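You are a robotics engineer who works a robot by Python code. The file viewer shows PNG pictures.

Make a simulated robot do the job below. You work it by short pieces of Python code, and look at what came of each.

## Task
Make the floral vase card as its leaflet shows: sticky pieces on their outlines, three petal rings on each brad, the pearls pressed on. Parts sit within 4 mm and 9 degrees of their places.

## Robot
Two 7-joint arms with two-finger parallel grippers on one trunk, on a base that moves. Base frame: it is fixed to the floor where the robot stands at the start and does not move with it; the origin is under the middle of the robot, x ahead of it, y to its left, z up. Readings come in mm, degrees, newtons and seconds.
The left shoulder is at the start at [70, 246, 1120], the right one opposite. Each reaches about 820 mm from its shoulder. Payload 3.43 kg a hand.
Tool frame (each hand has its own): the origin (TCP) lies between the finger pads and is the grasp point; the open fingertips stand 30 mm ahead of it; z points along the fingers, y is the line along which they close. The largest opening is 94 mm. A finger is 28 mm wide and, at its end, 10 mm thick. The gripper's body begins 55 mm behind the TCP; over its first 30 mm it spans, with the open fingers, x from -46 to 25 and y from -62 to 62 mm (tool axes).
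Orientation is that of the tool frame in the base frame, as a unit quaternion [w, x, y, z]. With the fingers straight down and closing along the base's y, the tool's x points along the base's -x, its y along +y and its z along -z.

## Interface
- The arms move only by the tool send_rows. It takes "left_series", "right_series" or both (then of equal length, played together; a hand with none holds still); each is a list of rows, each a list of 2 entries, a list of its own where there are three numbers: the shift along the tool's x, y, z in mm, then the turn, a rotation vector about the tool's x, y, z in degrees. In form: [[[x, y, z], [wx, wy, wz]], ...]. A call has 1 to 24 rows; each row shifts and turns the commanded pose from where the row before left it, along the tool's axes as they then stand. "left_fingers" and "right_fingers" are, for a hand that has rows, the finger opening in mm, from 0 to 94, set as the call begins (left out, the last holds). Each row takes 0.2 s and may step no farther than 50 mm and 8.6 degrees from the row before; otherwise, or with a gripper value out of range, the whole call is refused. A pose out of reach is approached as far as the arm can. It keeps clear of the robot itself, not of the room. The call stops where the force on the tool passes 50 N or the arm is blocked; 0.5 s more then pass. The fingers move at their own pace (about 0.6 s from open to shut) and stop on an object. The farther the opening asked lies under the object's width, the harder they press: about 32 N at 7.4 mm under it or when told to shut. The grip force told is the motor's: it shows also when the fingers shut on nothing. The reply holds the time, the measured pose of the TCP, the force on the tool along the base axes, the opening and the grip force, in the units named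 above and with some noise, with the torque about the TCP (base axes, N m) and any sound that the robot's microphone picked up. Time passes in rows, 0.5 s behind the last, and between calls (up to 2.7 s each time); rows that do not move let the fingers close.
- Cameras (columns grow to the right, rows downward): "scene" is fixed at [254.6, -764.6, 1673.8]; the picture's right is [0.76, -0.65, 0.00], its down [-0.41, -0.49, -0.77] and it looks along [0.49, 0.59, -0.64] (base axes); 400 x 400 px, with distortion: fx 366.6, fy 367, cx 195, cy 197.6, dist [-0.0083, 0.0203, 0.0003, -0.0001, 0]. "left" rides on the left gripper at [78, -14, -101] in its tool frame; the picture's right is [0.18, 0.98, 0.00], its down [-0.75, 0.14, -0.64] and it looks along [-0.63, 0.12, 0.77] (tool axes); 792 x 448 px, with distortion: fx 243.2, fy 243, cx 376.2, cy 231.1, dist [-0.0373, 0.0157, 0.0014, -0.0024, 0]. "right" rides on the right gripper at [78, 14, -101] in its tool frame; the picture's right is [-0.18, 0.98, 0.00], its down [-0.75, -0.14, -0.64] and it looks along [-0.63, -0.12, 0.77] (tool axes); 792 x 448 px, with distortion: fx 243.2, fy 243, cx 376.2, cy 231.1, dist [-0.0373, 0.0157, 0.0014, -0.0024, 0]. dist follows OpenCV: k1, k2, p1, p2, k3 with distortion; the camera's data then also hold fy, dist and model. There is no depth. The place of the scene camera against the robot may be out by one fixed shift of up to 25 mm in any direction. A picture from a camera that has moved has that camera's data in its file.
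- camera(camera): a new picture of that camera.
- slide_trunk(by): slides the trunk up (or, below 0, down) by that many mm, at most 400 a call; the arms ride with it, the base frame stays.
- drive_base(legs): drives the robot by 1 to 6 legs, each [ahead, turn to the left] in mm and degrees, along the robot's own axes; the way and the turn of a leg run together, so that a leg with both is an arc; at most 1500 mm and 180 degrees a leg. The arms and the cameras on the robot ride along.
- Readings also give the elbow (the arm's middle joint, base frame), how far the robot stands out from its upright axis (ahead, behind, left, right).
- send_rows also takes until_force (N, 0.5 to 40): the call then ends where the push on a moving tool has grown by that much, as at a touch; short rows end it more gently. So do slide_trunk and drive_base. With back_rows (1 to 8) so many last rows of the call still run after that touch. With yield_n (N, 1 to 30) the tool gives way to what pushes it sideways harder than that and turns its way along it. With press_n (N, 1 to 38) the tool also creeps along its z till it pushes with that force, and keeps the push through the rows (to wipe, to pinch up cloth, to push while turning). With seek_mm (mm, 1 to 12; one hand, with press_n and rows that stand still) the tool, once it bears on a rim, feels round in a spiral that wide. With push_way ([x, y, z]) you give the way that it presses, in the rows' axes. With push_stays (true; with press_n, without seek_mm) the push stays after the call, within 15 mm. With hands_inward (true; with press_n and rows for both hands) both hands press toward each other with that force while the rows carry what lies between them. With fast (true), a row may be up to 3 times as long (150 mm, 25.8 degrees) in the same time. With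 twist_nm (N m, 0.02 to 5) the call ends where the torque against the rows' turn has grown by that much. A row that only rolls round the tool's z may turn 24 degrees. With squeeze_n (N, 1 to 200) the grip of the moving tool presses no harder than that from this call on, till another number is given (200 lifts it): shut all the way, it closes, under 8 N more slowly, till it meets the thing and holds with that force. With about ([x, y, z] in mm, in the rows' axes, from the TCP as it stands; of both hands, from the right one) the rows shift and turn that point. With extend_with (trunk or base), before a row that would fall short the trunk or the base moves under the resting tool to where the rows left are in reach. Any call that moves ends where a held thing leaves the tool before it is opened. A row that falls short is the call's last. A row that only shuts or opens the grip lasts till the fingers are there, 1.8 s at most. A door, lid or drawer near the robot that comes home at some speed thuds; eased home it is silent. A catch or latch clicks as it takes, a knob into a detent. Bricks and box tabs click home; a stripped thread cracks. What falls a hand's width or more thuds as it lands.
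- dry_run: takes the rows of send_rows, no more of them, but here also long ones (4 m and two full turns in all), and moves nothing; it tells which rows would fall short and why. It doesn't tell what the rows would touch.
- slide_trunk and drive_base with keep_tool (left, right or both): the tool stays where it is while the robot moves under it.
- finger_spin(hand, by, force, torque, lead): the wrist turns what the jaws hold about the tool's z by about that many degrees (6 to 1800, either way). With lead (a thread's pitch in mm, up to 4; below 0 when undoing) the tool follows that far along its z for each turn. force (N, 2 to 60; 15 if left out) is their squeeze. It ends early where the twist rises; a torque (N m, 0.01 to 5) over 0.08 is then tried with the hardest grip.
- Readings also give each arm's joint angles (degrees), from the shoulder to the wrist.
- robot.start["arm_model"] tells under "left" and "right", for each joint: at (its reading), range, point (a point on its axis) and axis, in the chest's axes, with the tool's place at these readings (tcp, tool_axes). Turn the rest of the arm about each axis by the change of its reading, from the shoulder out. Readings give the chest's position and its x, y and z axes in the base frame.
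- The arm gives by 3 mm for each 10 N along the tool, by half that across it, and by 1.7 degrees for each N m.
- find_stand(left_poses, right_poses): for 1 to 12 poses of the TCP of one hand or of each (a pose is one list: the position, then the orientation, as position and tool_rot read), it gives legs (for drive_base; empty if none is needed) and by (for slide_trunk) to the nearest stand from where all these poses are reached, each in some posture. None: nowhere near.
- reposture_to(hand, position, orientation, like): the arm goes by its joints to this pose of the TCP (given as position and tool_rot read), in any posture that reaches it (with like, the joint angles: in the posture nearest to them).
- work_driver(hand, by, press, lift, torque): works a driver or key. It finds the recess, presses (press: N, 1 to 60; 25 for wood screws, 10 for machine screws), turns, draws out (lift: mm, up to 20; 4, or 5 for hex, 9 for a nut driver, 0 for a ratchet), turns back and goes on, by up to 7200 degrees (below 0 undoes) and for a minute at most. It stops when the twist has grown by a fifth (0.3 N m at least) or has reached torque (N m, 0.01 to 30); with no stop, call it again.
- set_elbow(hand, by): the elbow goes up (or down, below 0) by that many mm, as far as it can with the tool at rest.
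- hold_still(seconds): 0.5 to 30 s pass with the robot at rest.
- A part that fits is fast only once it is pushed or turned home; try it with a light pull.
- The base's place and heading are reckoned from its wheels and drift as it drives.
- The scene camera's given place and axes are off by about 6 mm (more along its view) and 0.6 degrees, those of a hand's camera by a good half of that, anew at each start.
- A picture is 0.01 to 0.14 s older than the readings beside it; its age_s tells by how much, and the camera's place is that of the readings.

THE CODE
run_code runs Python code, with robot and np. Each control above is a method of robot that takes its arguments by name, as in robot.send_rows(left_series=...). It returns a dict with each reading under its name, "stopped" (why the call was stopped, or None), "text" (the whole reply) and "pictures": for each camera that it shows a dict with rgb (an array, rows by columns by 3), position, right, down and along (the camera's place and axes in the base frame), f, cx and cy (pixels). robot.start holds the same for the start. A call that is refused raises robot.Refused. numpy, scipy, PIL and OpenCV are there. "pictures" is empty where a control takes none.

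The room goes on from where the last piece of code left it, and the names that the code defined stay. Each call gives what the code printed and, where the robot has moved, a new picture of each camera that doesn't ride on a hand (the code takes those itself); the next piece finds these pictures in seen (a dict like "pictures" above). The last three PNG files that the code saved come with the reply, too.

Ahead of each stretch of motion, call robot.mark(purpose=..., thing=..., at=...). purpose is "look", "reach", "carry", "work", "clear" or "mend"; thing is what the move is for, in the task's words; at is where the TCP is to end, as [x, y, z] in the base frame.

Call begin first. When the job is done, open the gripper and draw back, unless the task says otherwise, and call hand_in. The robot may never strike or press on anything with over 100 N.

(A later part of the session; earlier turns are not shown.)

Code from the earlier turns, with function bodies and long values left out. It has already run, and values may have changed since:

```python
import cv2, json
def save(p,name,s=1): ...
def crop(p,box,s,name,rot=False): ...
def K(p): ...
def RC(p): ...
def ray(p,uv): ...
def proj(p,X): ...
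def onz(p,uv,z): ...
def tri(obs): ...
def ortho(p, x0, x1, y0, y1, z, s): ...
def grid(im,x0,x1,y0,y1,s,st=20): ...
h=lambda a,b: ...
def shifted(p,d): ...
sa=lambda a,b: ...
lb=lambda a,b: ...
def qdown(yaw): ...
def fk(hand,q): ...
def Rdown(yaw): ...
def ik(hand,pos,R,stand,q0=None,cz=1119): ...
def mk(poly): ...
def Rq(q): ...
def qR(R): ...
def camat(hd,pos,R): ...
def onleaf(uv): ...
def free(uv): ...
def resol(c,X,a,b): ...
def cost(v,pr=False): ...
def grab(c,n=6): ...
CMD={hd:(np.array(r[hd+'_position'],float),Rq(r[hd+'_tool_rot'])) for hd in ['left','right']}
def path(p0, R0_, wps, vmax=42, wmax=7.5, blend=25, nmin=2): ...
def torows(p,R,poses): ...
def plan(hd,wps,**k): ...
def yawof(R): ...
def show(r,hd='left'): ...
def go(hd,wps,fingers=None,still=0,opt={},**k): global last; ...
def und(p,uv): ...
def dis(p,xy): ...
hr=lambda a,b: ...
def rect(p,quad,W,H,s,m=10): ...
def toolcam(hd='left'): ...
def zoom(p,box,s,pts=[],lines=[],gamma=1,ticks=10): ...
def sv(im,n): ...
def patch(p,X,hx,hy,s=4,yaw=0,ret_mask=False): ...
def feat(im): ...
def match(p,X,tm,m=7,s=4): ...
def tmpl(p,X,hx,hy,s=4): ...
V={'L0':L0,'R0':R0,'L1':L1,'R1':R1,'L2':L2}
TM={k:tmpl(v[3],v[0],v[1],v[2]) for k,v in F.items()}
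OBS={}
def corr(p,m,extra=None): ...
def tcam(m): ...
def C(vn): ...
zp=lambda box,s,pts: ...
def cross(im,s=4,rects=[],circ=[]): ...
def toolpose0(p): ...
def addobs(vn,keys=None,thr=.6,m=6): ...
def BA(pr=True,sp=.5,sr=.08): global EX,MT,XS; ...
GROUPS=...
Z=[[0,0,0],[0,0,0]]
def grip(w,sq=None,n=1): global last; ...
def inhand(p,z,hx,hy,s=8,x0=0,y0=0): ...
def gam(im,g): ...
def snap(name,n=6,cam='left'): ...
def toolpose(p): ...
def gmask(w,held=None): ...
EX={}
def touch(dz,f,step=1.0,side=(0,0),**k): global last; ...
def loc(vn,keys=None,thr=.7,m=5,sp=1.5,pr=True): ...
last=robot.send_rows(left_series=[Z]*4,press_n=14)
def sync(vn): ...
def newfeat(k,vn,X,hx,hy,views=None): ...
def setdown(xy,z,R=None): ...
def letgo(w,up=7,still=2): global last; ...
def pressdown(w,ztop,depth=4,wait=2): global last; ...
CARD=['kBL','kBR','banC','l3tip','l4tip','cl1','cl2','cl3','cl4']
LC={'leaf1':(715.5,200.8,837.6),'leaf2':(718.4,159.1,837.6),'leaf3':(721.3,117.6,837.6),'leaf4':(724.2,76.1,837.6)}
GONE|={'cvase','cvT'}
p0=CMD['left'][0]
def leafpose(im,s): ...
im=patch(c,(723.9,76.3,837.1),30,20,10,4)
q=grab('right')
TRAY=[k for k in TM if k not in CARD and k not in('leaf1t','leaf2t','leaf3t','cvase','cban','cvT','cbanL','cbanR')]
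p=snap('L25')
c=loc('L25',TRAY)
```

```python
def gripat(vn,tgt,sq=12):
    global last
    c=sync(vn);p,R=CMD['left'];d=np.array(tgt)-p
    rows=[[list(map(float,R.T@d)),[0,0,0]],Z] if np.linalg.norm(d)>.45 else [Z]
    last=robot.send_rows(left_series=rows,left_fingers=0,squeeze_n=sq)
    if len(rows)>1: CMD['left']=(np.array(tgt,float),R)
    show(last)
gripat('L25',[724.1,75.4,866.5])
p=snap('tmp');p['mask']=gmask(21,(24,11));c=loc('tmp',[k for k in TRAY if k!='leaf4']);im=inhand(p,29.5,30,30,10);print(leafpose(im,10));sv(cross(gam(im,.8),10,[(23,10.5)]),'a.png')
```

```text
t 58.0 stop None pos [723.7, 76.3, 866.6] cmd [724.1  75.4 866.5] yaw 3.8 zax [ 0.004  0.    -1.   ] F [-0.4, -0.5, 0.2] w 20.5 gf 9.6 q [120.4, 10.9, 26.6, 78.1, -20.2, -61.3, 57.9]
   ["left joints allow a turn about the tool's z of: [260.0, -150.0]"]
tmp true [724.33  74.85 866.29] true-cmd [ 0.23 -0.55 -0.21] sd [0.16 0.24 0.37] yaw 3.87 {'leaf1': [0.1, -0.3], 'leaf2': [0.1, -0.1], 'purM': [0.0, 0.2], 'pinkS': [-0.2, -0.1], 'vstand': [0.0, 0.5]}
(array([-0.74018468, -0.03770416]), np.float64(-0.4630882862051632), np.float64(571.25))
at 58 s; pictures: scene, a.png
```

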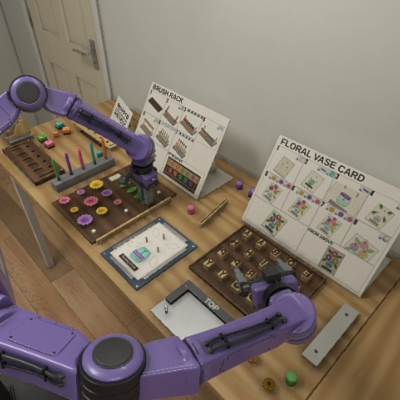

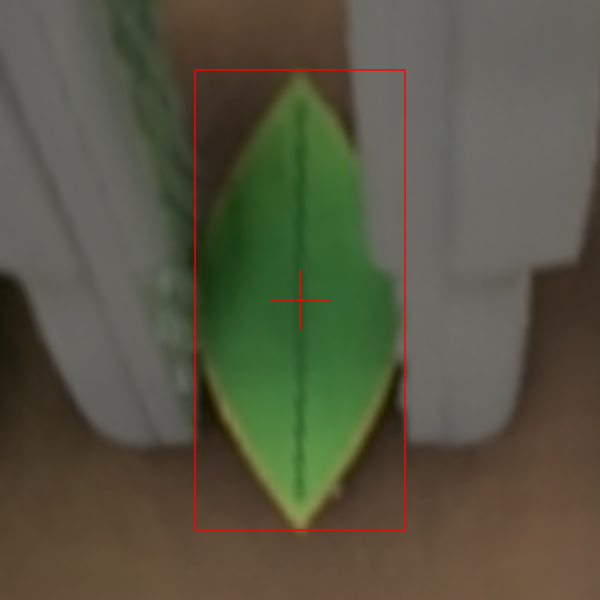

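```python
GONE|={'leaf4'}
robot.mark(purpose='carry',thing='a leaf',at=[665.8,-63.8,859.5])
go('left',[([724.1,75.4,892],None),([712,45,908],Rdown(16)),([672,-48,903],Rdown(52)),([665.8,-63.8,886],Rdown(58.8))],blend=30)
p=snap('L26');p['mask']=gmask(20.5,(24,11));save(p,'a.png',2)
c=loc('L26',CARD)
b=(570,730,-200,-10);sv(grid(ortho(c,*b,827.2,6),*b,6,10),'b.png')
sv(np.hstack([cross(gam(inhand(p,29.5,30,30,10),.8),10,[(23,10.5)]),cross(patch(c,(665.8,-63.8,827.2),30,30,10,58.8),10,[(23,10.5)])]),'c.png')
```

```text
t 61.2 stop None pos [664.3, -63.3, 885.0] cmd [665.8 -63.8 886. ] yaw 58.5 zax [ 0.001  0.003 -1.   ] F [0.0, 0.3, 1.3] w 20.5 gf 9.6 q [127.2, -14.4, 22.6, 76.5, 3.1, -59.1, 115.3]
   ["left joints allow a turn about the tool's z of: [330.0, -30.0]"]
L26 true [666.   -64.9  885.17] true-cmd [ 0.2  -1.1  -0.83] sd [0.34 0.41 0.65] yaw 58.67 {'kBL': [0.0, 0.2], 'l3tip': [0.2, -0.0], 'cl3': [-0.3, -0.2]}
at 61 s; pictures: scene, a.png, b.png, c.png
```

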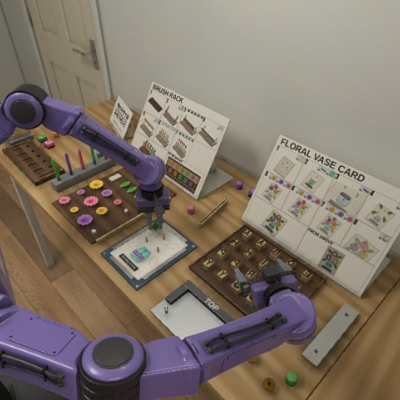

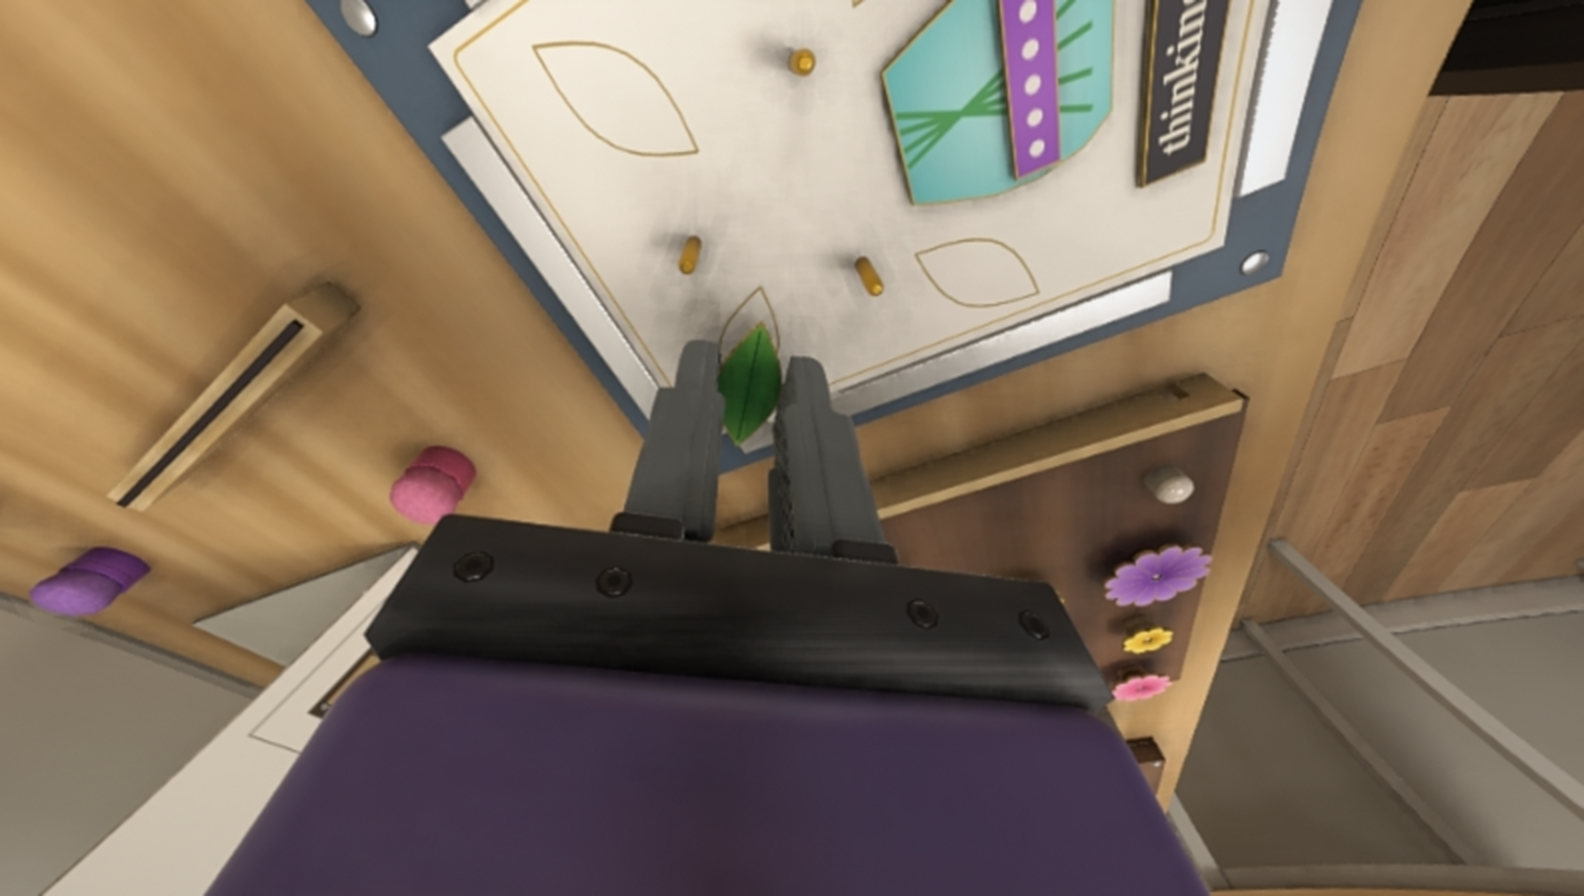

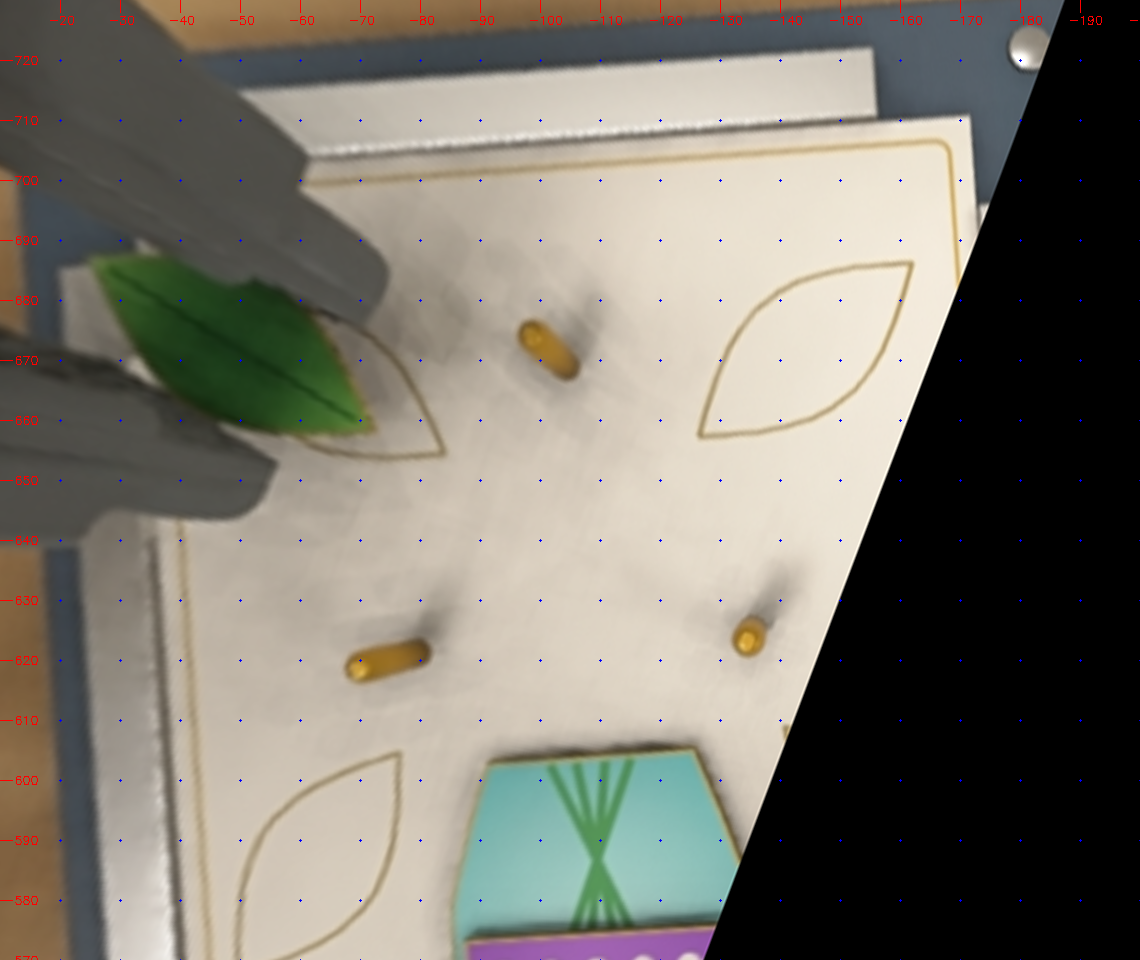

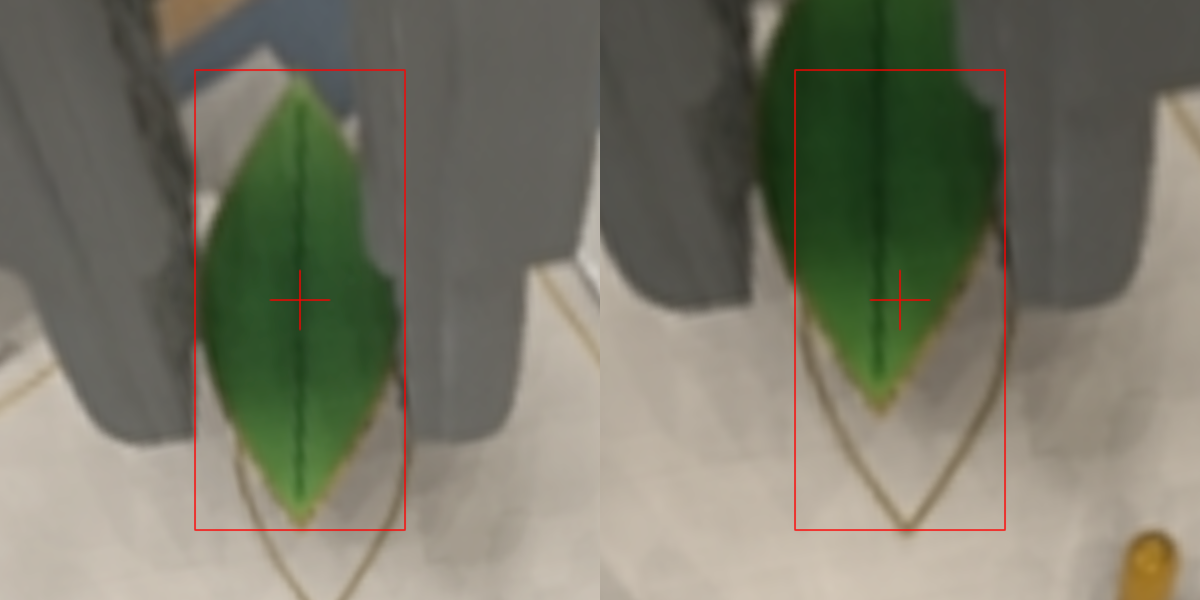

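```python
sync('L26')
setdown((666.3,-64.2),861.5)
p=snap('L27');p['mask']=gmask(20.5,(24,11));c=loc('L27',CARD)
sv(cross(patch(c,(666.4,-64.2,827.2),32,30,10,58.8),10,[(23,10.5)]),'a.png')
sv(zoom(V['L26'],(330,15,450,160),8,ticks=5),'b.png')
sv(zoom(V['L27'],(320,15,470,175),7,ticks=5),'c.png')
```

```text
t 62.5 stop None pos [664.7, -63.8, 860.6] cmd [666.3 -64.2 861.5] yaw 58.7 zax [ 0.001  0.003 -1.   ] F [0.0, -0.4, -0.6] w 20.5 gf 9.3 q [123.4, -13.1, 23.8, 75.7, -2.1, -57.2, 117.3]
   ["left joints allow a turn about the tool's z of: [330.0, -40.0]"]
L27 true [666.52 -64.38 861.81] true-cmd [ 0.22 -0.18  0.31] sd [0.31 0.39 0.55] yaw 58.69 {'kBL': [0.0, 0.2], 'l3tip': [0.2, -0.0], 'cl3': [-0.3, -0.2]}
at 62 s; pictures: scene, a.png, b.png, c.png
```

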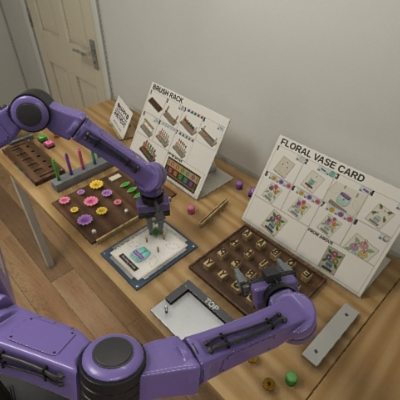

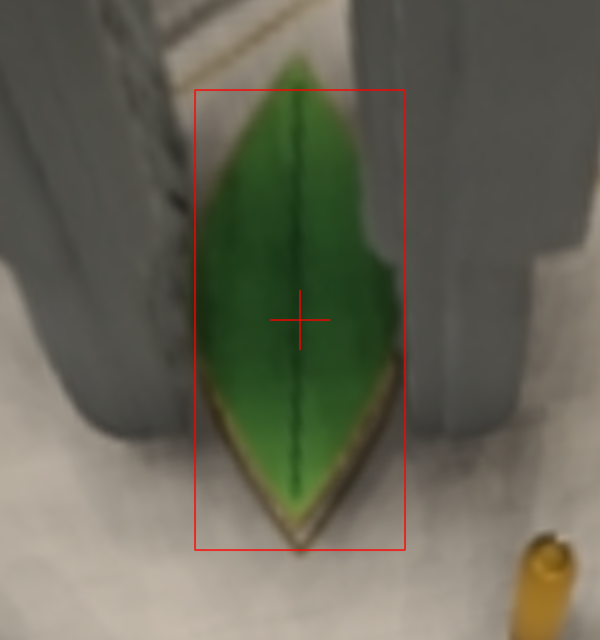

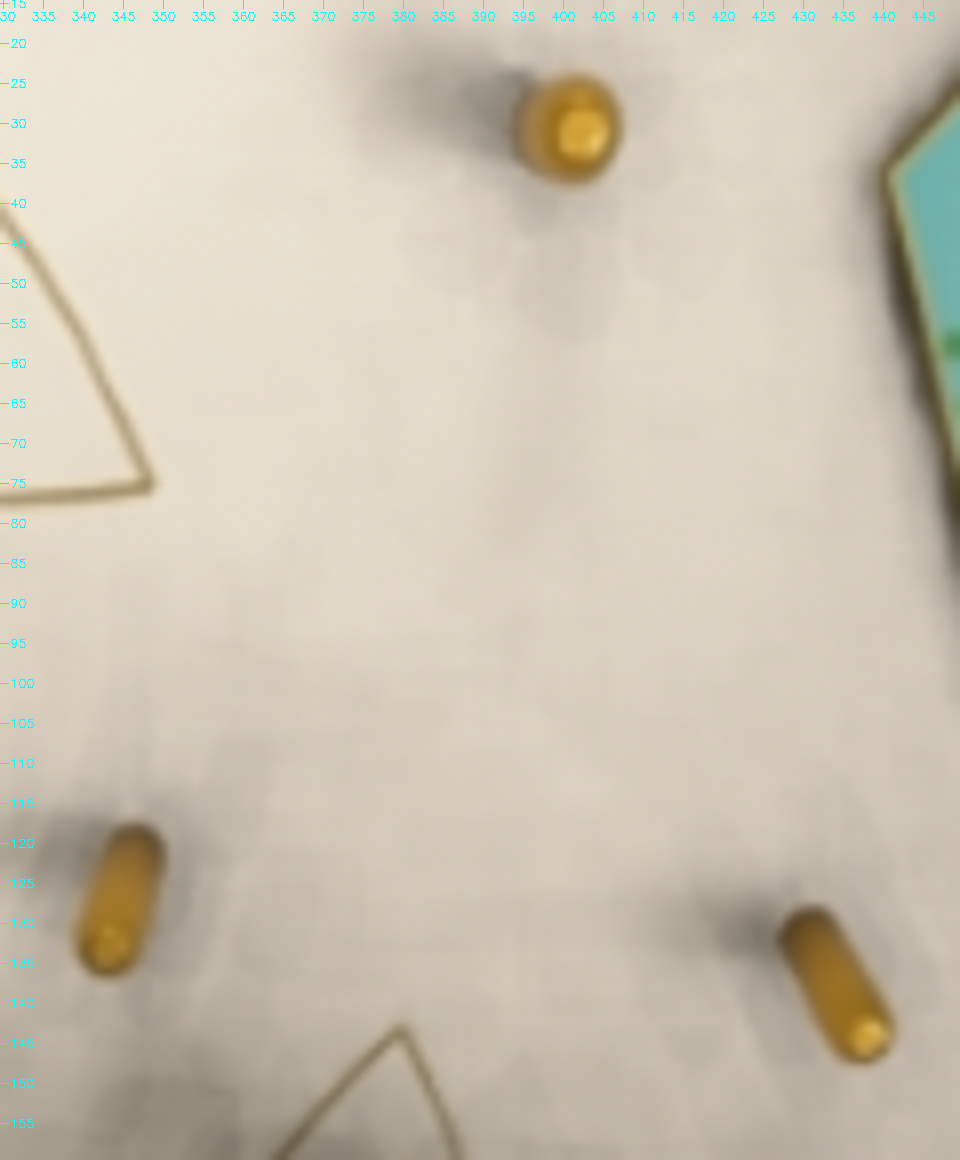

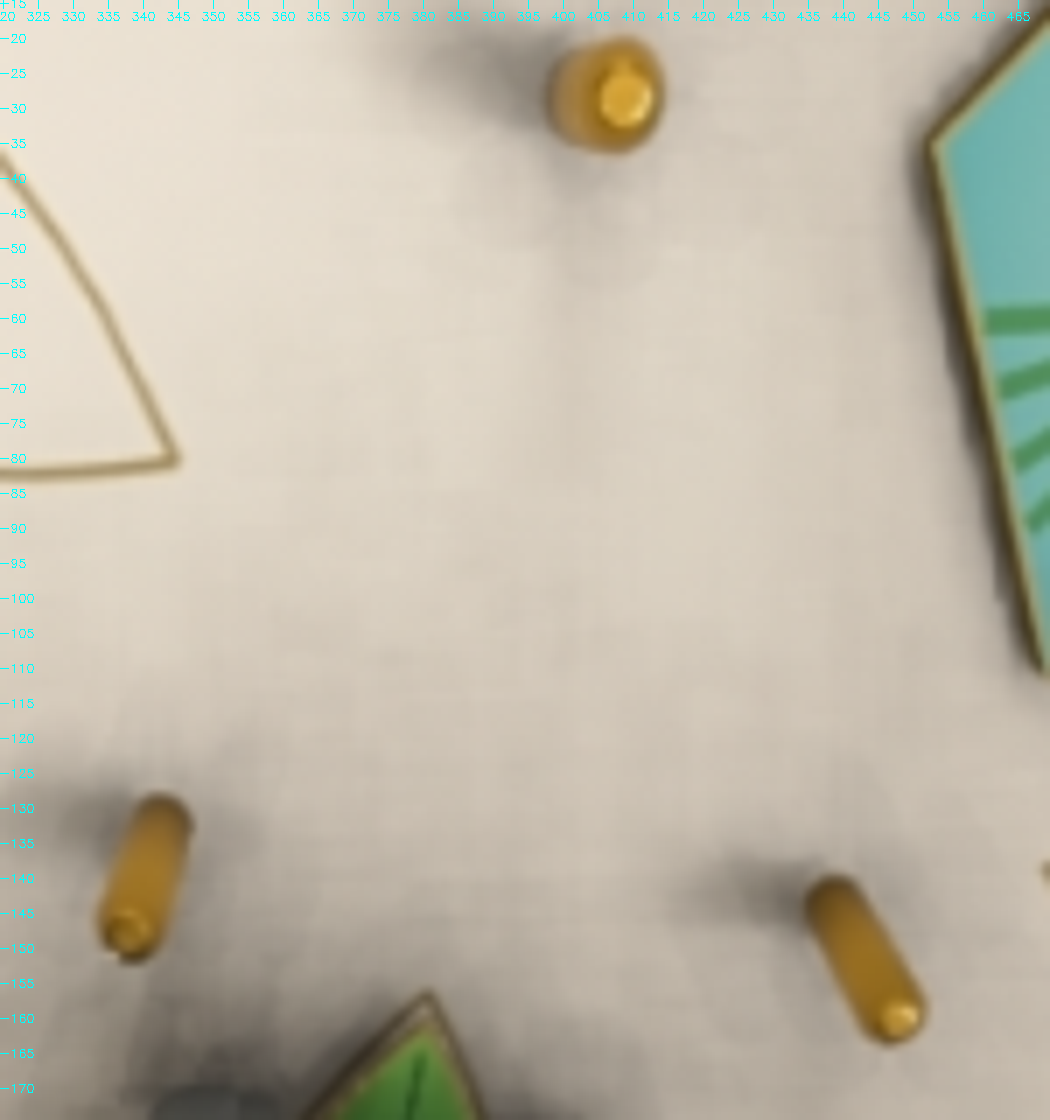

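```python
def rowsz(ds,**k):
    global last
    p,R=CMD['left'];last=robot.send_rows(left_series=[[[0,0,float(d)],[0,0,0]] for d in ds],**k);CMD['left']=(p+R[:,2]*sum(ds),R);show(last);return last
sync('L27')
robot.mark(purpose='work',thing='a leaf',at=[666.4,-64.2,859.4])
rowsz([2.2,1.8,1.7,0,0])
p=snap('tmp');p['mask']=gmask(20.5,(24,11));p['cmd']=(p['cmd'][0]+[0,0,3.3],p['cmd'][1]);c=loc('tmp',CARD);a=cross(gam(inhand(p,29.5,30,40,10),.8),10,[(23,10.5)])
rowsz([-3,-1.8,0,0,0])
p=snap('tmp');p['mask']=gmask(20.5,(24,11));c=loc('tmp',CARD);b=cross(gam(inhand(p,29.5,30,40,10),.8),10,[(23,10.5)])
sv(np.hstack([a,b]),'a.png')
```

```text
t 63.5 stop None pos [667.4, -62.9, 859.5] cmd [666.5 -64.4 856.1] yaw 58.7 zax [ 0.003 -0.001 -1.   ] F [0.4, 0.2, 6.2] w 20.5 gf 10.2 q [123.0, -13.2, 23.5, 75.5, -2.3, -56.7, 117.1]
   ["left joints allow a turn about the tool's z of: [330.0, -40.0]"]
tmp true [667.22 -64.05 859.01] true-cmd [ 0.7   0.33 -0.41] sd [0.3  0.38 0.53] yaw 58.66 {'kBL': [-0.0, 0.1], 'l3tip': [0.3, 0.0], 'cl3': [-0.2, -0.1]}
t 64.8 stop None pos [666.1, -61.9, 860.4] cmd [666.5 -64.4 860.9] yaw 58.6 zax [ 0.005  0.003 -1.   ] F [-0.5, -0.9, 0.0] w 20.5 gf 9.7 q [123.5, -13.2, 23.6, 76.0, -2.2, -56.8, 117.1]
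   ["left joints allow a turn about the tool's z of: [330.0, -40.0]"]
tmp true [667.04 -63.62 860.88] true-cmd [ 0.52  0.76 -0.03] sd [0.3  0.38 0.54] yaw 58.66 {'kBL': [0.0, 0.3], 'l3tip': [0.2, -0.0], 'cl3': [-0.3, -0.3]}
at 65 s; pictures: scene, a.png
```

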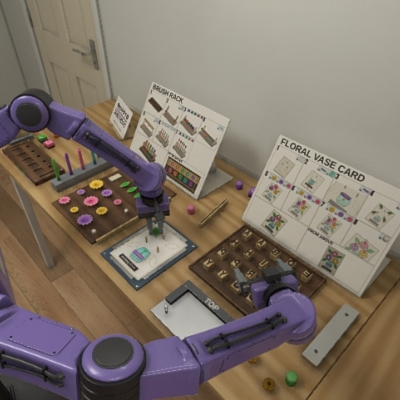

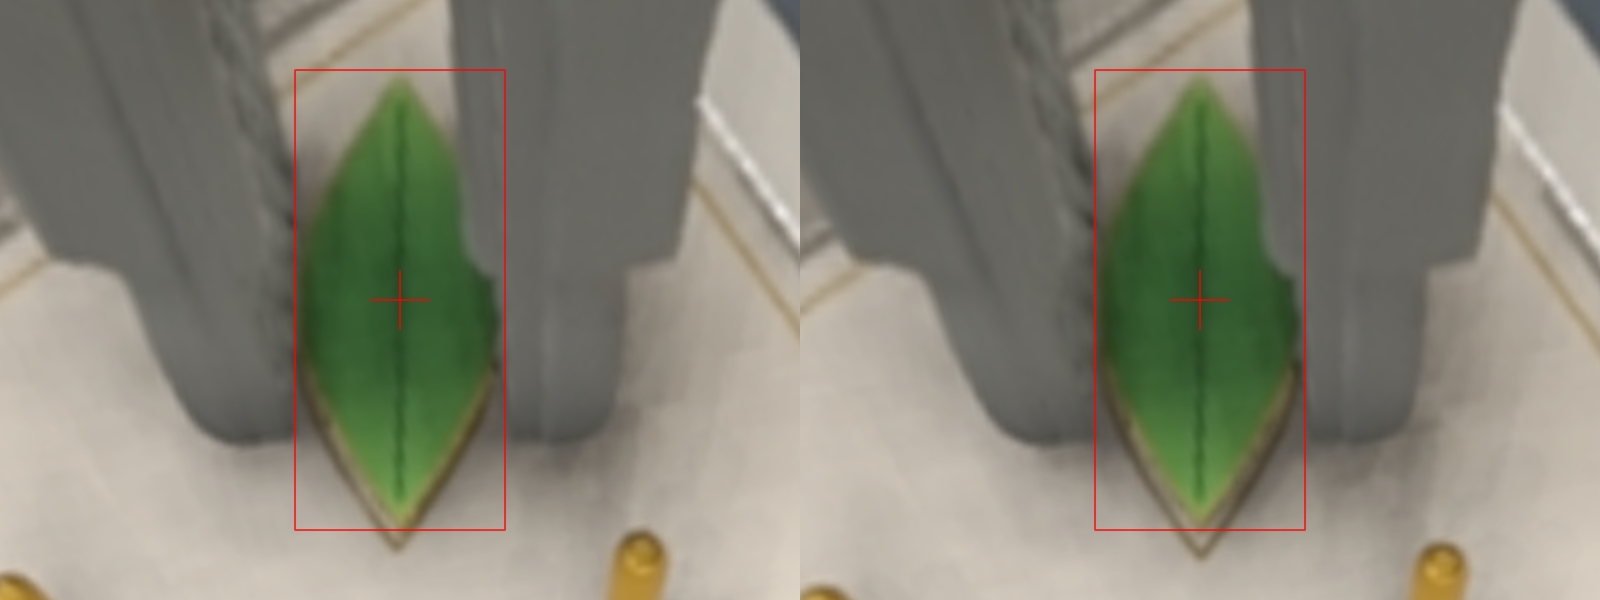

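```python
CMD['left']=(c['t'].copy(),CMD['left'][1])
go('left',[([666.4,-64.2,858.9],None)],nmin=1)
letgo(27)
pressdown(3,831.8,depth=5)
p=snap('tmp');p['mask']=gmask(3);p['cmd']=(p['cmd'][0]+[0,0,5],p['cmd'][1]);c=loc('tmp',CARD)
sv(cross(patch(c,(666.4,-64.2,830),32,30,10,58.8),10,[(23,10.5)]),'a.png')
```

```text
t 65.4 stop None pos [665.2, -63.7, 859.3] cmd [666.4 -64.2 858.9] yaw 58.6 zax [ 0.003  0.004 -1.   ] F [0.9, -0.1, 0.0] w 20.5 gf 9.9 q [123.3, -13.4, 23.6, 75.8, -2.1, -56.7, 117.2]
   ["left joints allow a turn about the tool's z of: [330.0, -40.0]"]
t 66.7 stop None pos [665.0, -62.5, 864.5] cmd [666.4 -64.2 865.9] yaw 58.6 zax [ 0.003  0.004 -1.   ] F [-0.6, 0.3, 0.1] w 27.0 gf 0.0 q [123.9, -12.2, 24.9, 76.2, -3.6, -57.7, 118.4]
   ["left joints allow a turn about the tool's z of: [330.0, -40.0]"]
t 68.4 stop None pos [665.3, -63.4, 862.1] cmd [666.4 -64.2 856.8] yaw 58.7 zax [ 0.009  0.    -1.   ] F [0.6, 0.5, 10.7] w 2.4 gf 0.0 q [123.3, -12.5, 24.6, 76.0, -3.7, -56.9, 118.2]
   ["left joints allow a turn about the tool's z of: [330.0, -40.0]"]
tmp true [665.26 -64.4  861.39] true-cmd [-1.14 -0.2  -0.41] sd [0.28 0.37 0.52] yaw 58.70 {'kBL': [-0.0, 0.1], 'l3tip': [0.1, 0.1], 'cl3': [-0.1, -0.2]}
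at 68 s; pictures: scene, a.png
```

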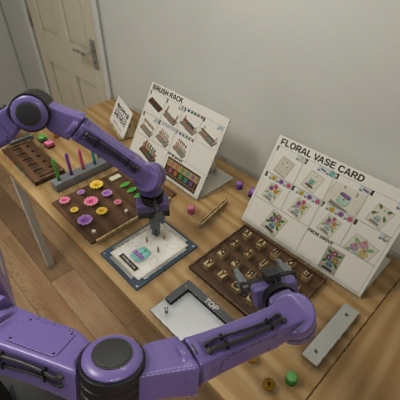

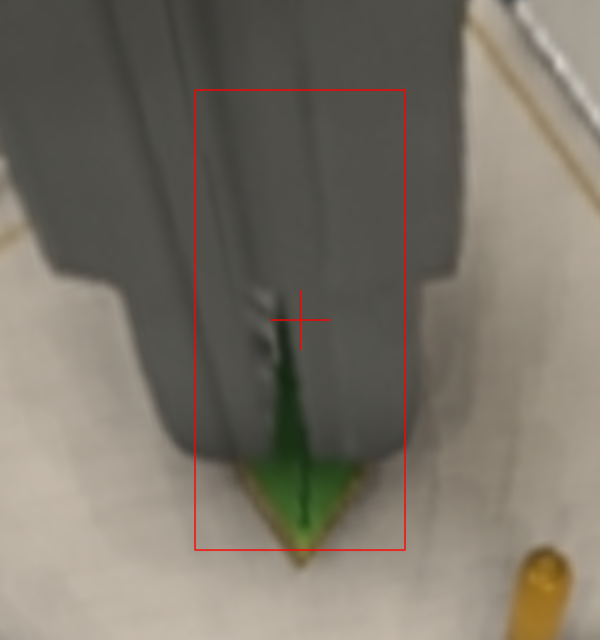

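```python
robot.mark(purpose='work',thing='a leaf (light pull to try the bond)',at=[666.4,-64.4,859.4])
rowsz([-5,-3.5])
rowsz([0,0,3,3],left_fingers=28)
grip(0,8)
p=snap('tmp');p['mask']=gmask(20.5,(24,11));c=loc('tmp',CARD);a=cross(gam(inhand(p,29.5,30,40,10),.8),10,[(23,10.5)])
rowsz([-.8,-.8,0,0,0])
p=snap('tmp');p['mask']=gmask(20.5,(24,11));c=loc('tmp',CARD);b=cross(gam(inhand(p,29.5,30,40,10),.8),10,[(23,10.5)])
sv(np.hstack([a,b]),'a.png')
```

```text
t 69.4 stop None pos [664.3, -63.9, 865.9] cmd [666.4 -64.2 865.3] yaw 58.6 zax [ 0.003  0.002 -1.   ] F [0.7, 0.5, -0.2] w 2.4 gf 0.1 q [124.0, -12.4, 24.8, 76.2, -3.3, -57.7, 118.3]
   ["left joints allow a turn about the tool's z of: [330.0, -40.0]"]
t 70.8 stop None pos [663.9, -64.1, 859.9] cmd [666.4 -64.2 859.3] yaw 58.6 zax [ 0.003  0.002 -1.   ] F [1.0, 0.8, -0.5] w 28.3 gf 0.0 q [123.2, -12.7, 24.4, 75.9, -3.5, -57.0, 118.1]
   ["left joints allow a turn about the tool's z of: [330.0, -40.0]"]
t 71.8 stop None pos [664.0, -64.3, 859.7] cmd [666.4 -64.2 859.3] yaw 58.6 zax [ 0.003  0.002 -1.   ] F [-0.1, 0.4, 0.6] w 20.1 gf 8.4 q [123.1, -12.7, 24.4, 75.8, -3.5, -57.2, 118.1]
   ["left joints allow a turn about the tool's z of: [330.0, -40.0]"]
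tmp true [666.25 -64.58 858.93] true-cmd [-0.15 -0.38 -0.37] sd [0.29 0.39 0.53] yaw 58.62 {'kBL': [0.1, 0.5], 'l3tip': [0.1, -0.1], 'cl3': [-0.2, -0.4]}
t 72.9 stop None pos [666.3, -64.0, 860.8] cmd [666.4 -64.2 860.9] yaw 58.6 zax [ 0.003  0.002 -1.   ] F [-0.8, 0.4, -0.2] w 20.3 gf 9.1 q [123.3, -12.6, 24.5, 75.8, -3.3, -57.3, 118.1]
   ["left joints allow a turn about the tool's z of: [330.0, -40.0]"]
tmp true [666.97 -64.31 860.71] true-cmd [ 0.57 -0.11 -0.19] sd [0.3  0.39 0.54] yaw 58.61 {'kBL': [0.0, 0.5], 'l3tip': [0.2, -0.1], 'cl3': [-0.2, -0.4]}
at 73 s; pictures: scene, a.png
```

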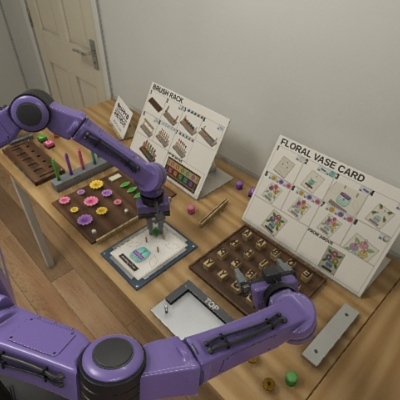

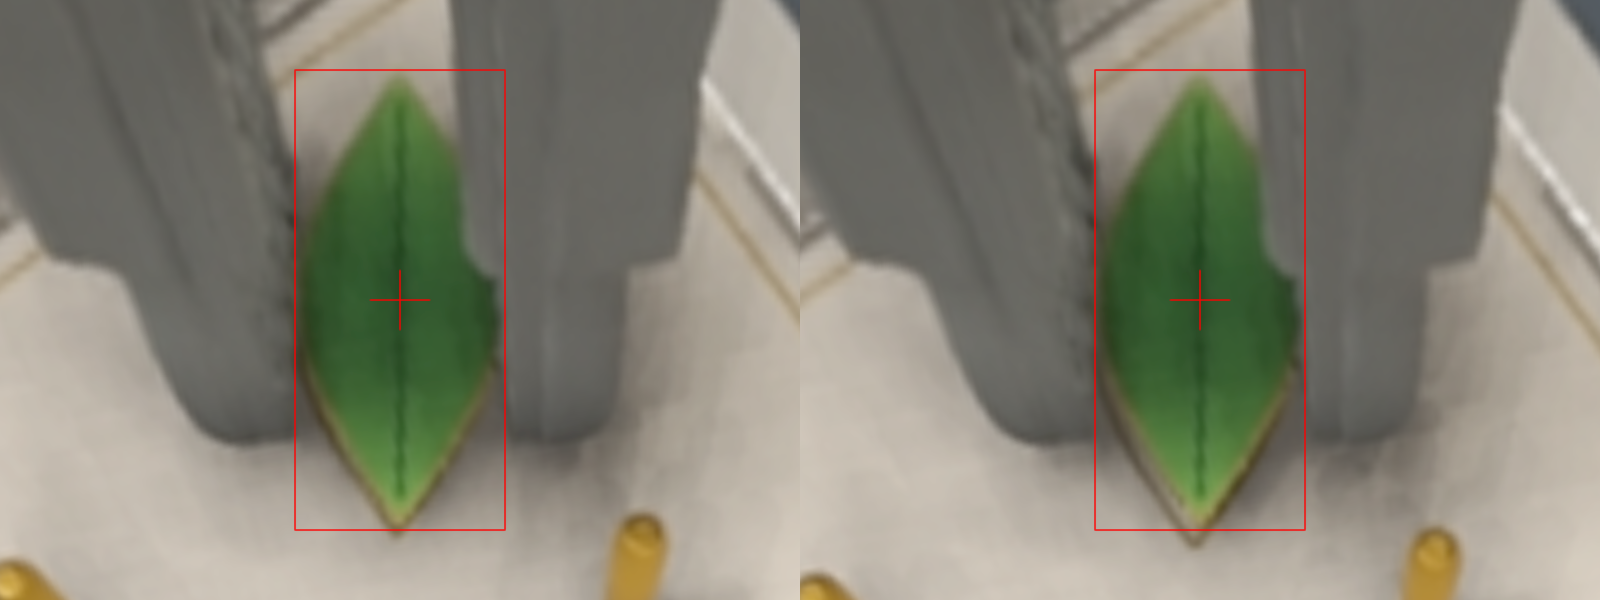

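```python
V['L28']=V.pop('tmp');EX['L28']=EX.pop('tmp')
for key in [q for q in OBS if q[0]=='tmp']: del OBS[key]
scr={'sBL':(496.5,-34,824.5),'sBR':(507,-195.5,824.5),'railB':(504,-62,827.5),'railB2':(511,-168,827.5)}
for k,X in scr.items():
    tm=tmpl(C('L16'),X,7,7);o=[]
    for v in ['L5','L16','L17','L18','L21','L22','L23','L26','L27','L28']:
        c=C(v);mm=match(c,X,tm,4)
        if mm: o.append('%s %s %.2f'%(v,(onz(c,mm[0],X[2])-X)[:2].round(2),mm[1]))
    print(k,o)
sv(np.vstack([np.hstack([patch(C(v),(522,-48,827.2),25,30,8,3.8) for v in vs]) for vs in (['L5','L16','L21'],['L26','L27','L28'])]),'a.png')
```

```text
sBL ['L5 [0.19 0.31] 0.96', 'L16 [-0.01  0.  ] 1.00', 'L17 [-0.07 -0.1 ] 0.99', 'L18 [-0.29  1.2 ] 0.99', 'L21 [-0.14  1.  ] 0.99', 'L22 [-0.29  1.09] 0.99', 'L23 [-0.24  0.85] 0.99', 'L26 [0.73 1.02] 0.87', 'L27 [0.83 1.03] 0.85', 'L28 [1.74 1.07] 0.86']
sBR ['L5 [-0.69  0.88] 0.47', 'L22 [-2.52 -1.83] 0.84', 'L23 [-3.46 -2.15] 0.81']
railB ['L5 [0.21 0.52] 0.99', 'L16 [0.01 0.  ] 1.00', 'L17 [-0.02  0.  ] 1.00', 'L18 [-0.24  1.27] 1.00', 'L21 [-0.11  1.09] 0.99', 'L22 [-0.2  1.2] 1.00', 'L23 [-0.24  0.91] 1.00', 'L26 [-0.8   0.99] 0.96', 'L27 [-0.86  1.  ] 0.95', 'L28 [-0.    1.13] 0.96']
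railB2 ['L5 [0.31 0.53] 0.99', 'L16 [ 0.01 -0.  ] 1.00', 'L17 [ 0.06 -0.04] 1.00', 'L18 [-0.22  1.03] 1.00', 'L21 [-0.23  1.18] 1.00', 'L22 [-0.23  1.1 ] 1.00', 'L23 [-0.24  0.84] 0.99']
at 73 s; pictures: a.png
```

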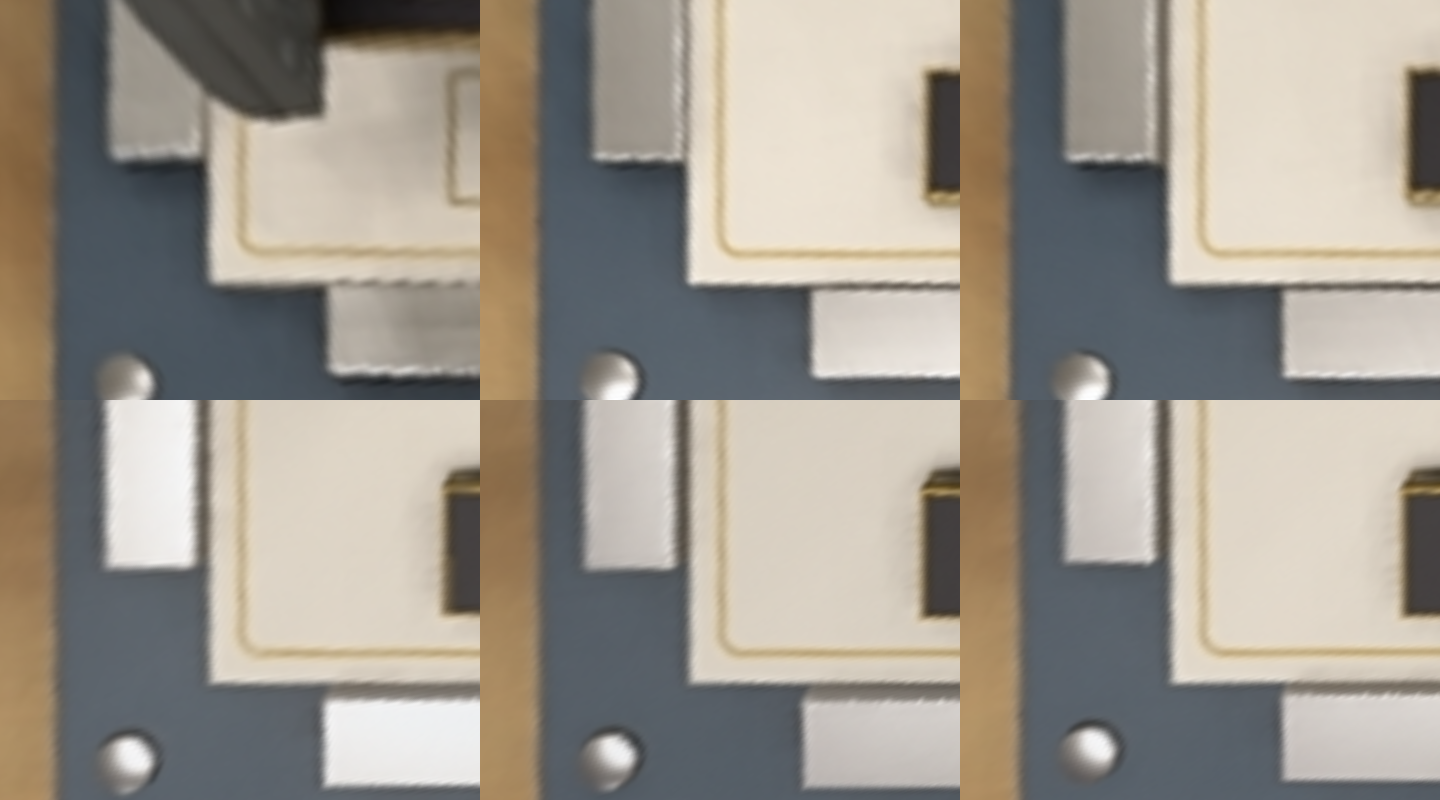

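```python
robot.mark(purpose='mend',thing='a leaf that has not stuck',at=[666.4,-64.2,860])
CMD['left']=(C('L28')['t'].copy(),CMD['left'][1])
go('left',[([666.4,-64.2,859.1],None)],nmin=1)
rowsz([0,-1.0,0],left_fingers=25)
grip(0,30)
def look(dz=0):
    p=snap('tmp');p['mask']=gmask(20.5,(24,11));p['cmd']=(p['cmd'][0]+[0,0,dz],p['cmd'][1]);c=loc('tmp',CARD)
    return cross(gam(inhand(p,30,35,50,8),.8),8,[(23,10.5)])
a=look()
rowsz([2,2,2,1.5,0,0,0,0,0,0])
b=look(7)
sv(np.hstack([a,b]),'a.png')
```

```text
t 73.8 stop None pos [664.7, -62.8, 859.7] cmd [666.4 -64.2 859.1] yaw 58.6 zax [ 0.003  0.002 -1.   ] F [0.3, -0.4, -0.5] w 20.3 gf 7.9 q [123.3, -12.7, 24.4, 76.2, -3.5, -56.9, 118.0]
   ["left joints allow a turn about the tool's z of: [330.0, -40.0]"]
t 74.9 stop None pos [665.1, -63.3, 860.2] cmd [666.4 -64.2 860.1] yaw 58.6 zax [ 0.003  0.002 -1.   ] F [-1.0, -0.1, 0.8] w 25.1 gf 0.0 q [123.3, -12.7, 24.4, 76.0, -3.4, -57.1, 118.0]
   ["left joints allow a turn about the tool's z of: [330.0, -40.0]"]
t 75.4 stop None pos [665.0, -64.1, 860.8] cmd [666.4 -64.2 860.1] yaw 58.6 zax [ 0.003  0.002 -1.   ] F [-0.2, 1.1, -0.9] w 19.6 gf 31.6 q [123.3, -12.7, 24.4, 75.9, -3.4, -57.2, 118.1]
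   ["left joints allow a turn about the tool's z of: [330.0, -40.0]"]
tmp true [666.2  -64.38 859.52] true-cmd [-0.2  -0.18 -0.58] sd [0.29 0.39 0.53] yaw 58.61 {'kBL': [0.0, 0.5], 'l3tip': [0.1, -0.1], 'cl3': [-0.2, -0.4]}
t 77.5 stop None pos [665.0, -63.4, 859.5] cmd [666.4 -64.2 852.6] yaw 58.6 zax [ 0.012  0.002 -1.   ] F [0.9, -0.3, 13.7] w 19.6 gf 32.2 q [123.2, -12.9, 24.2, 75.9, -3.5, -56.6, 117.9]
   ["left joints allow a turn about the tool's z of: [330.0, -40.0]"]
tmp true [665.9  -64.39 858.84] true-cmd [-0.5  -0.19 -0.76] sd [0.28 0.39 0.52] yaw 58.63 {'kBL': [0.0, 0.4], 'l3tip': [0.1, -0.1], 'cl3': [-0.1, -0.4]}
at 78 s; pictures: scene, a.png
```

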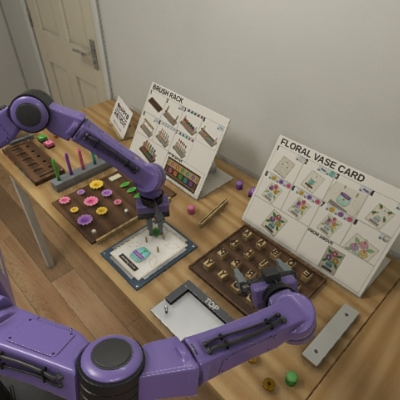

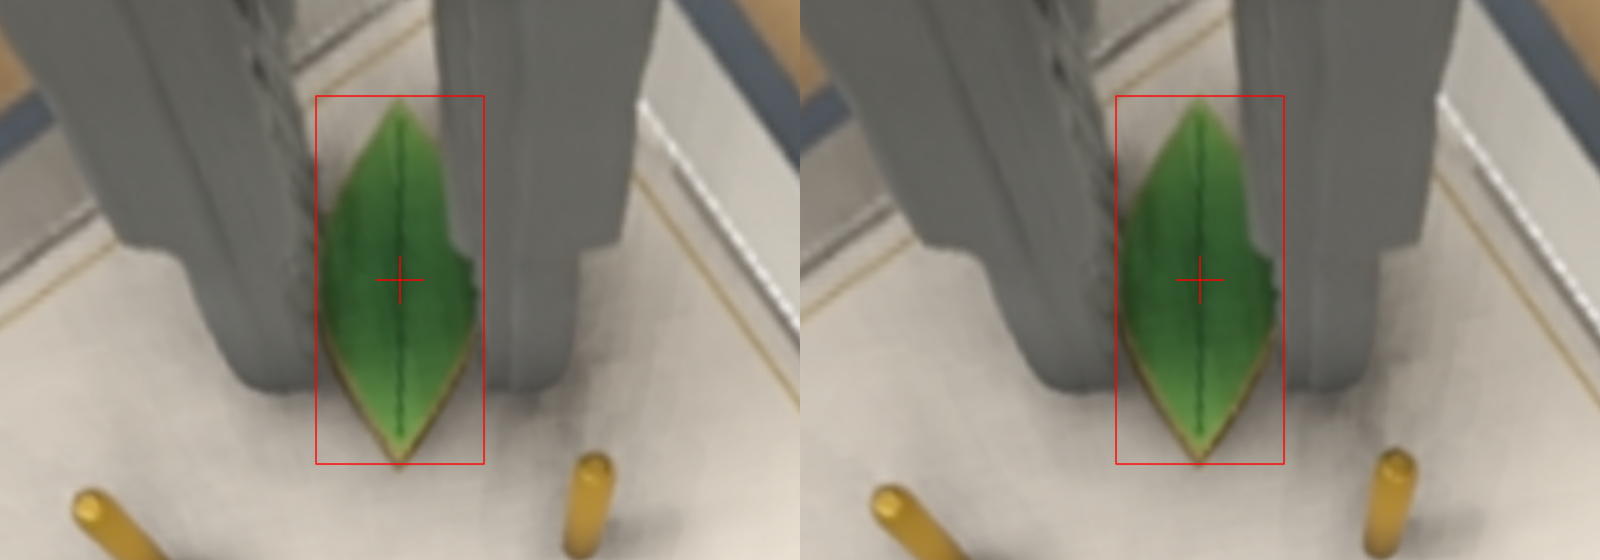

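```python
rowsz([-4,-2.5,-1.2,-1.2,0,0,0])
c_=look()
sv(np.hstack([b,c_]),'a.png')
```

```text
t 79.0 stop None pos [664.2, -64.6, 862.4] cmd [666.4 -64.2 861.5] yaw 58.7 zax [ 0.003  0.004 -1.   ] F [0.1, -1.0, 0.5] w 19.6 gf 31.7 q [123.7, -12.7, 24.4, 76.3, -3.0, -57.2, 117.9]
   ["left joints allow a turn about the tool's z of: [330.0, -40.0]"]
tmp true [665.27 -63.91 861.59] true-cmd [-1.13  0.29  0.09] sd [0.29 0.4  0.54] yaw 58.65 {'kBL': [0.0, 0.6], 'l3tip': [0.2, -0.1], 'cl3': [-0.2, -0.4]}
at 79 s; pictures: scene, a.png
```

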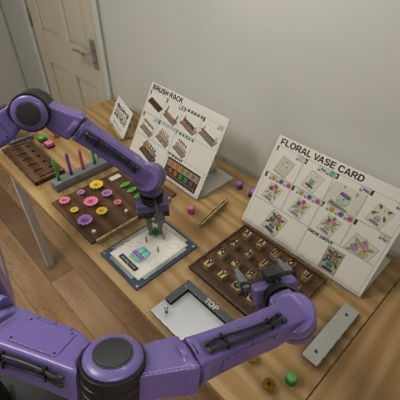

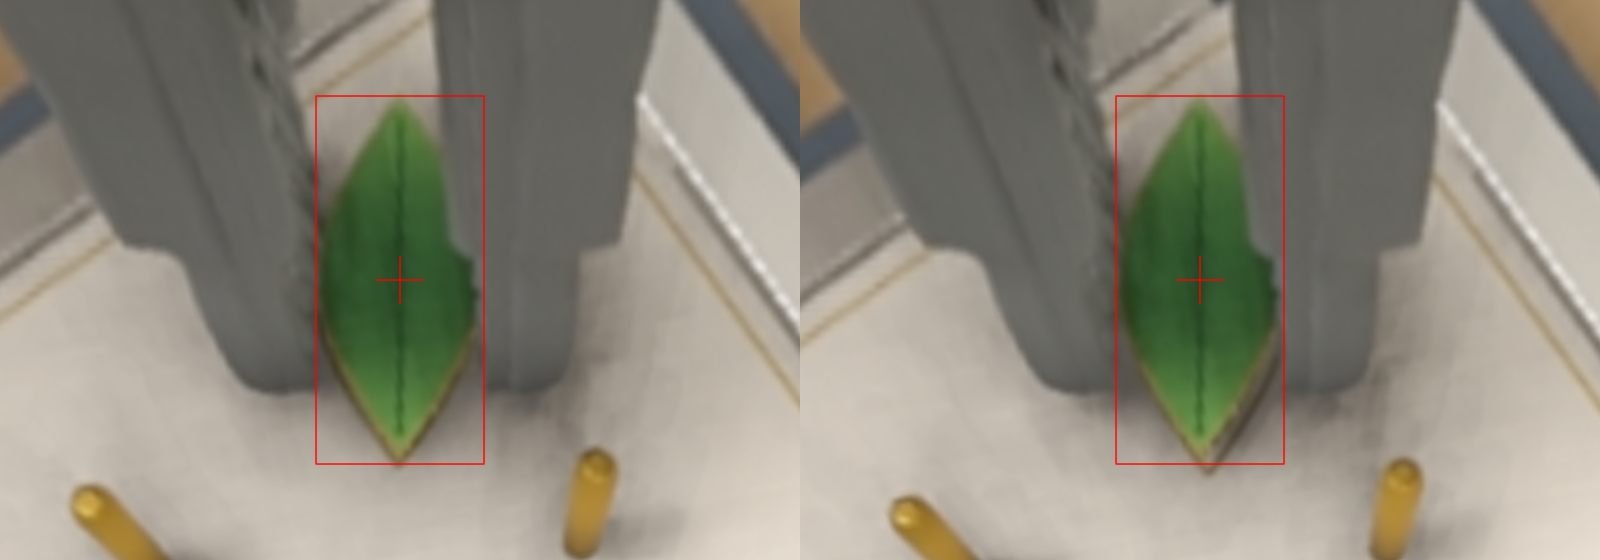

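```python
CMD['left']=(C('tmp')['t'].copy(),CMD['left'][1])
go('left',[([666.3,-64.2,859.1],None)],nmin=1)
letgo(27)
robot.mark(purpose='work',thing='a leaf',at=[666.3,-64.2,861.4])
rowsz([0,0,4,2,2],left_fingers=3)
last=robot.send_rows(left_series=[Z]*10,press_n=25);show(last)
a=look(3.5);sv(a,'a.png')
```

```text
t 79.7 stop None pos [665.7, -64.6, 860.4] cmd [666.3 -64.2 859.1] yaw 58.7 zax [ 0.003  0.004 -1.   ] F [-0.1, 0.0, 0.3] w 19.6 gf 32.6 q [123.2, -12.8, 24.2, 75.7, -3.1, -57.2, 117.8]
   ["left joints allow a turn about the tool's z of: [330.0, -40.0]"]
t 81.0 stop None pos [665.9, -64.1, 867.1] cmd [666.3 -64.2 866.1] yaw 58.6 zax [-0.001 -0.003 -1.   ] F [-0.5, -0.3, 0.8] w 26.4 gf 0.1 q [123.9, -12.3, 24.6, 75.9, -2.5, -58.0, 117.6]
   ["left joints allow a turn about the tool's z of: [330.0, -40.0]"]
t 82.5 stop None pos [666.6, -63.3, 861.9] cmd [666.3 -64.2 858.1] yaw 58.6 zax [ 0.001 -0.002 -1.   ] F [0.3, 0.2, 5.8] w 2.9 gf 0.1 q [123.2, -12.5, 24.2, 75.5, -2.6, -57.4, 117.4]
   ["left joints allow a turn about the tool's z of: [330.0, -40.0]"]
t 84.7 stop None pos [666.7, -63.5, 861.5] cmd [666.3 -64.2 858.1] yaw 58.7 zax [ 0.006 -0.003 -1.   ] F [-1.1, 1.8, 25.1] w 2.9 gf 0.0 q [122.8, -12.7, 24.0, 75.0, -2.6, -57.3, 117.2]
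   ["left joints allow a turn about the tool's z of: [330.0, -40.0]"]
tmp true [667.44 -63.98 861.06] true-cmd [ 1.14  0.22 -0.54] sd [0.3  0.39 0.54] yaw 58.65 {'kBL': [0.0, 0.4], 'l3tip': [0.2, -0.1], 'cl3': [-0.3, -0.3]}
at 85 s; pictures: scene, a.png
```

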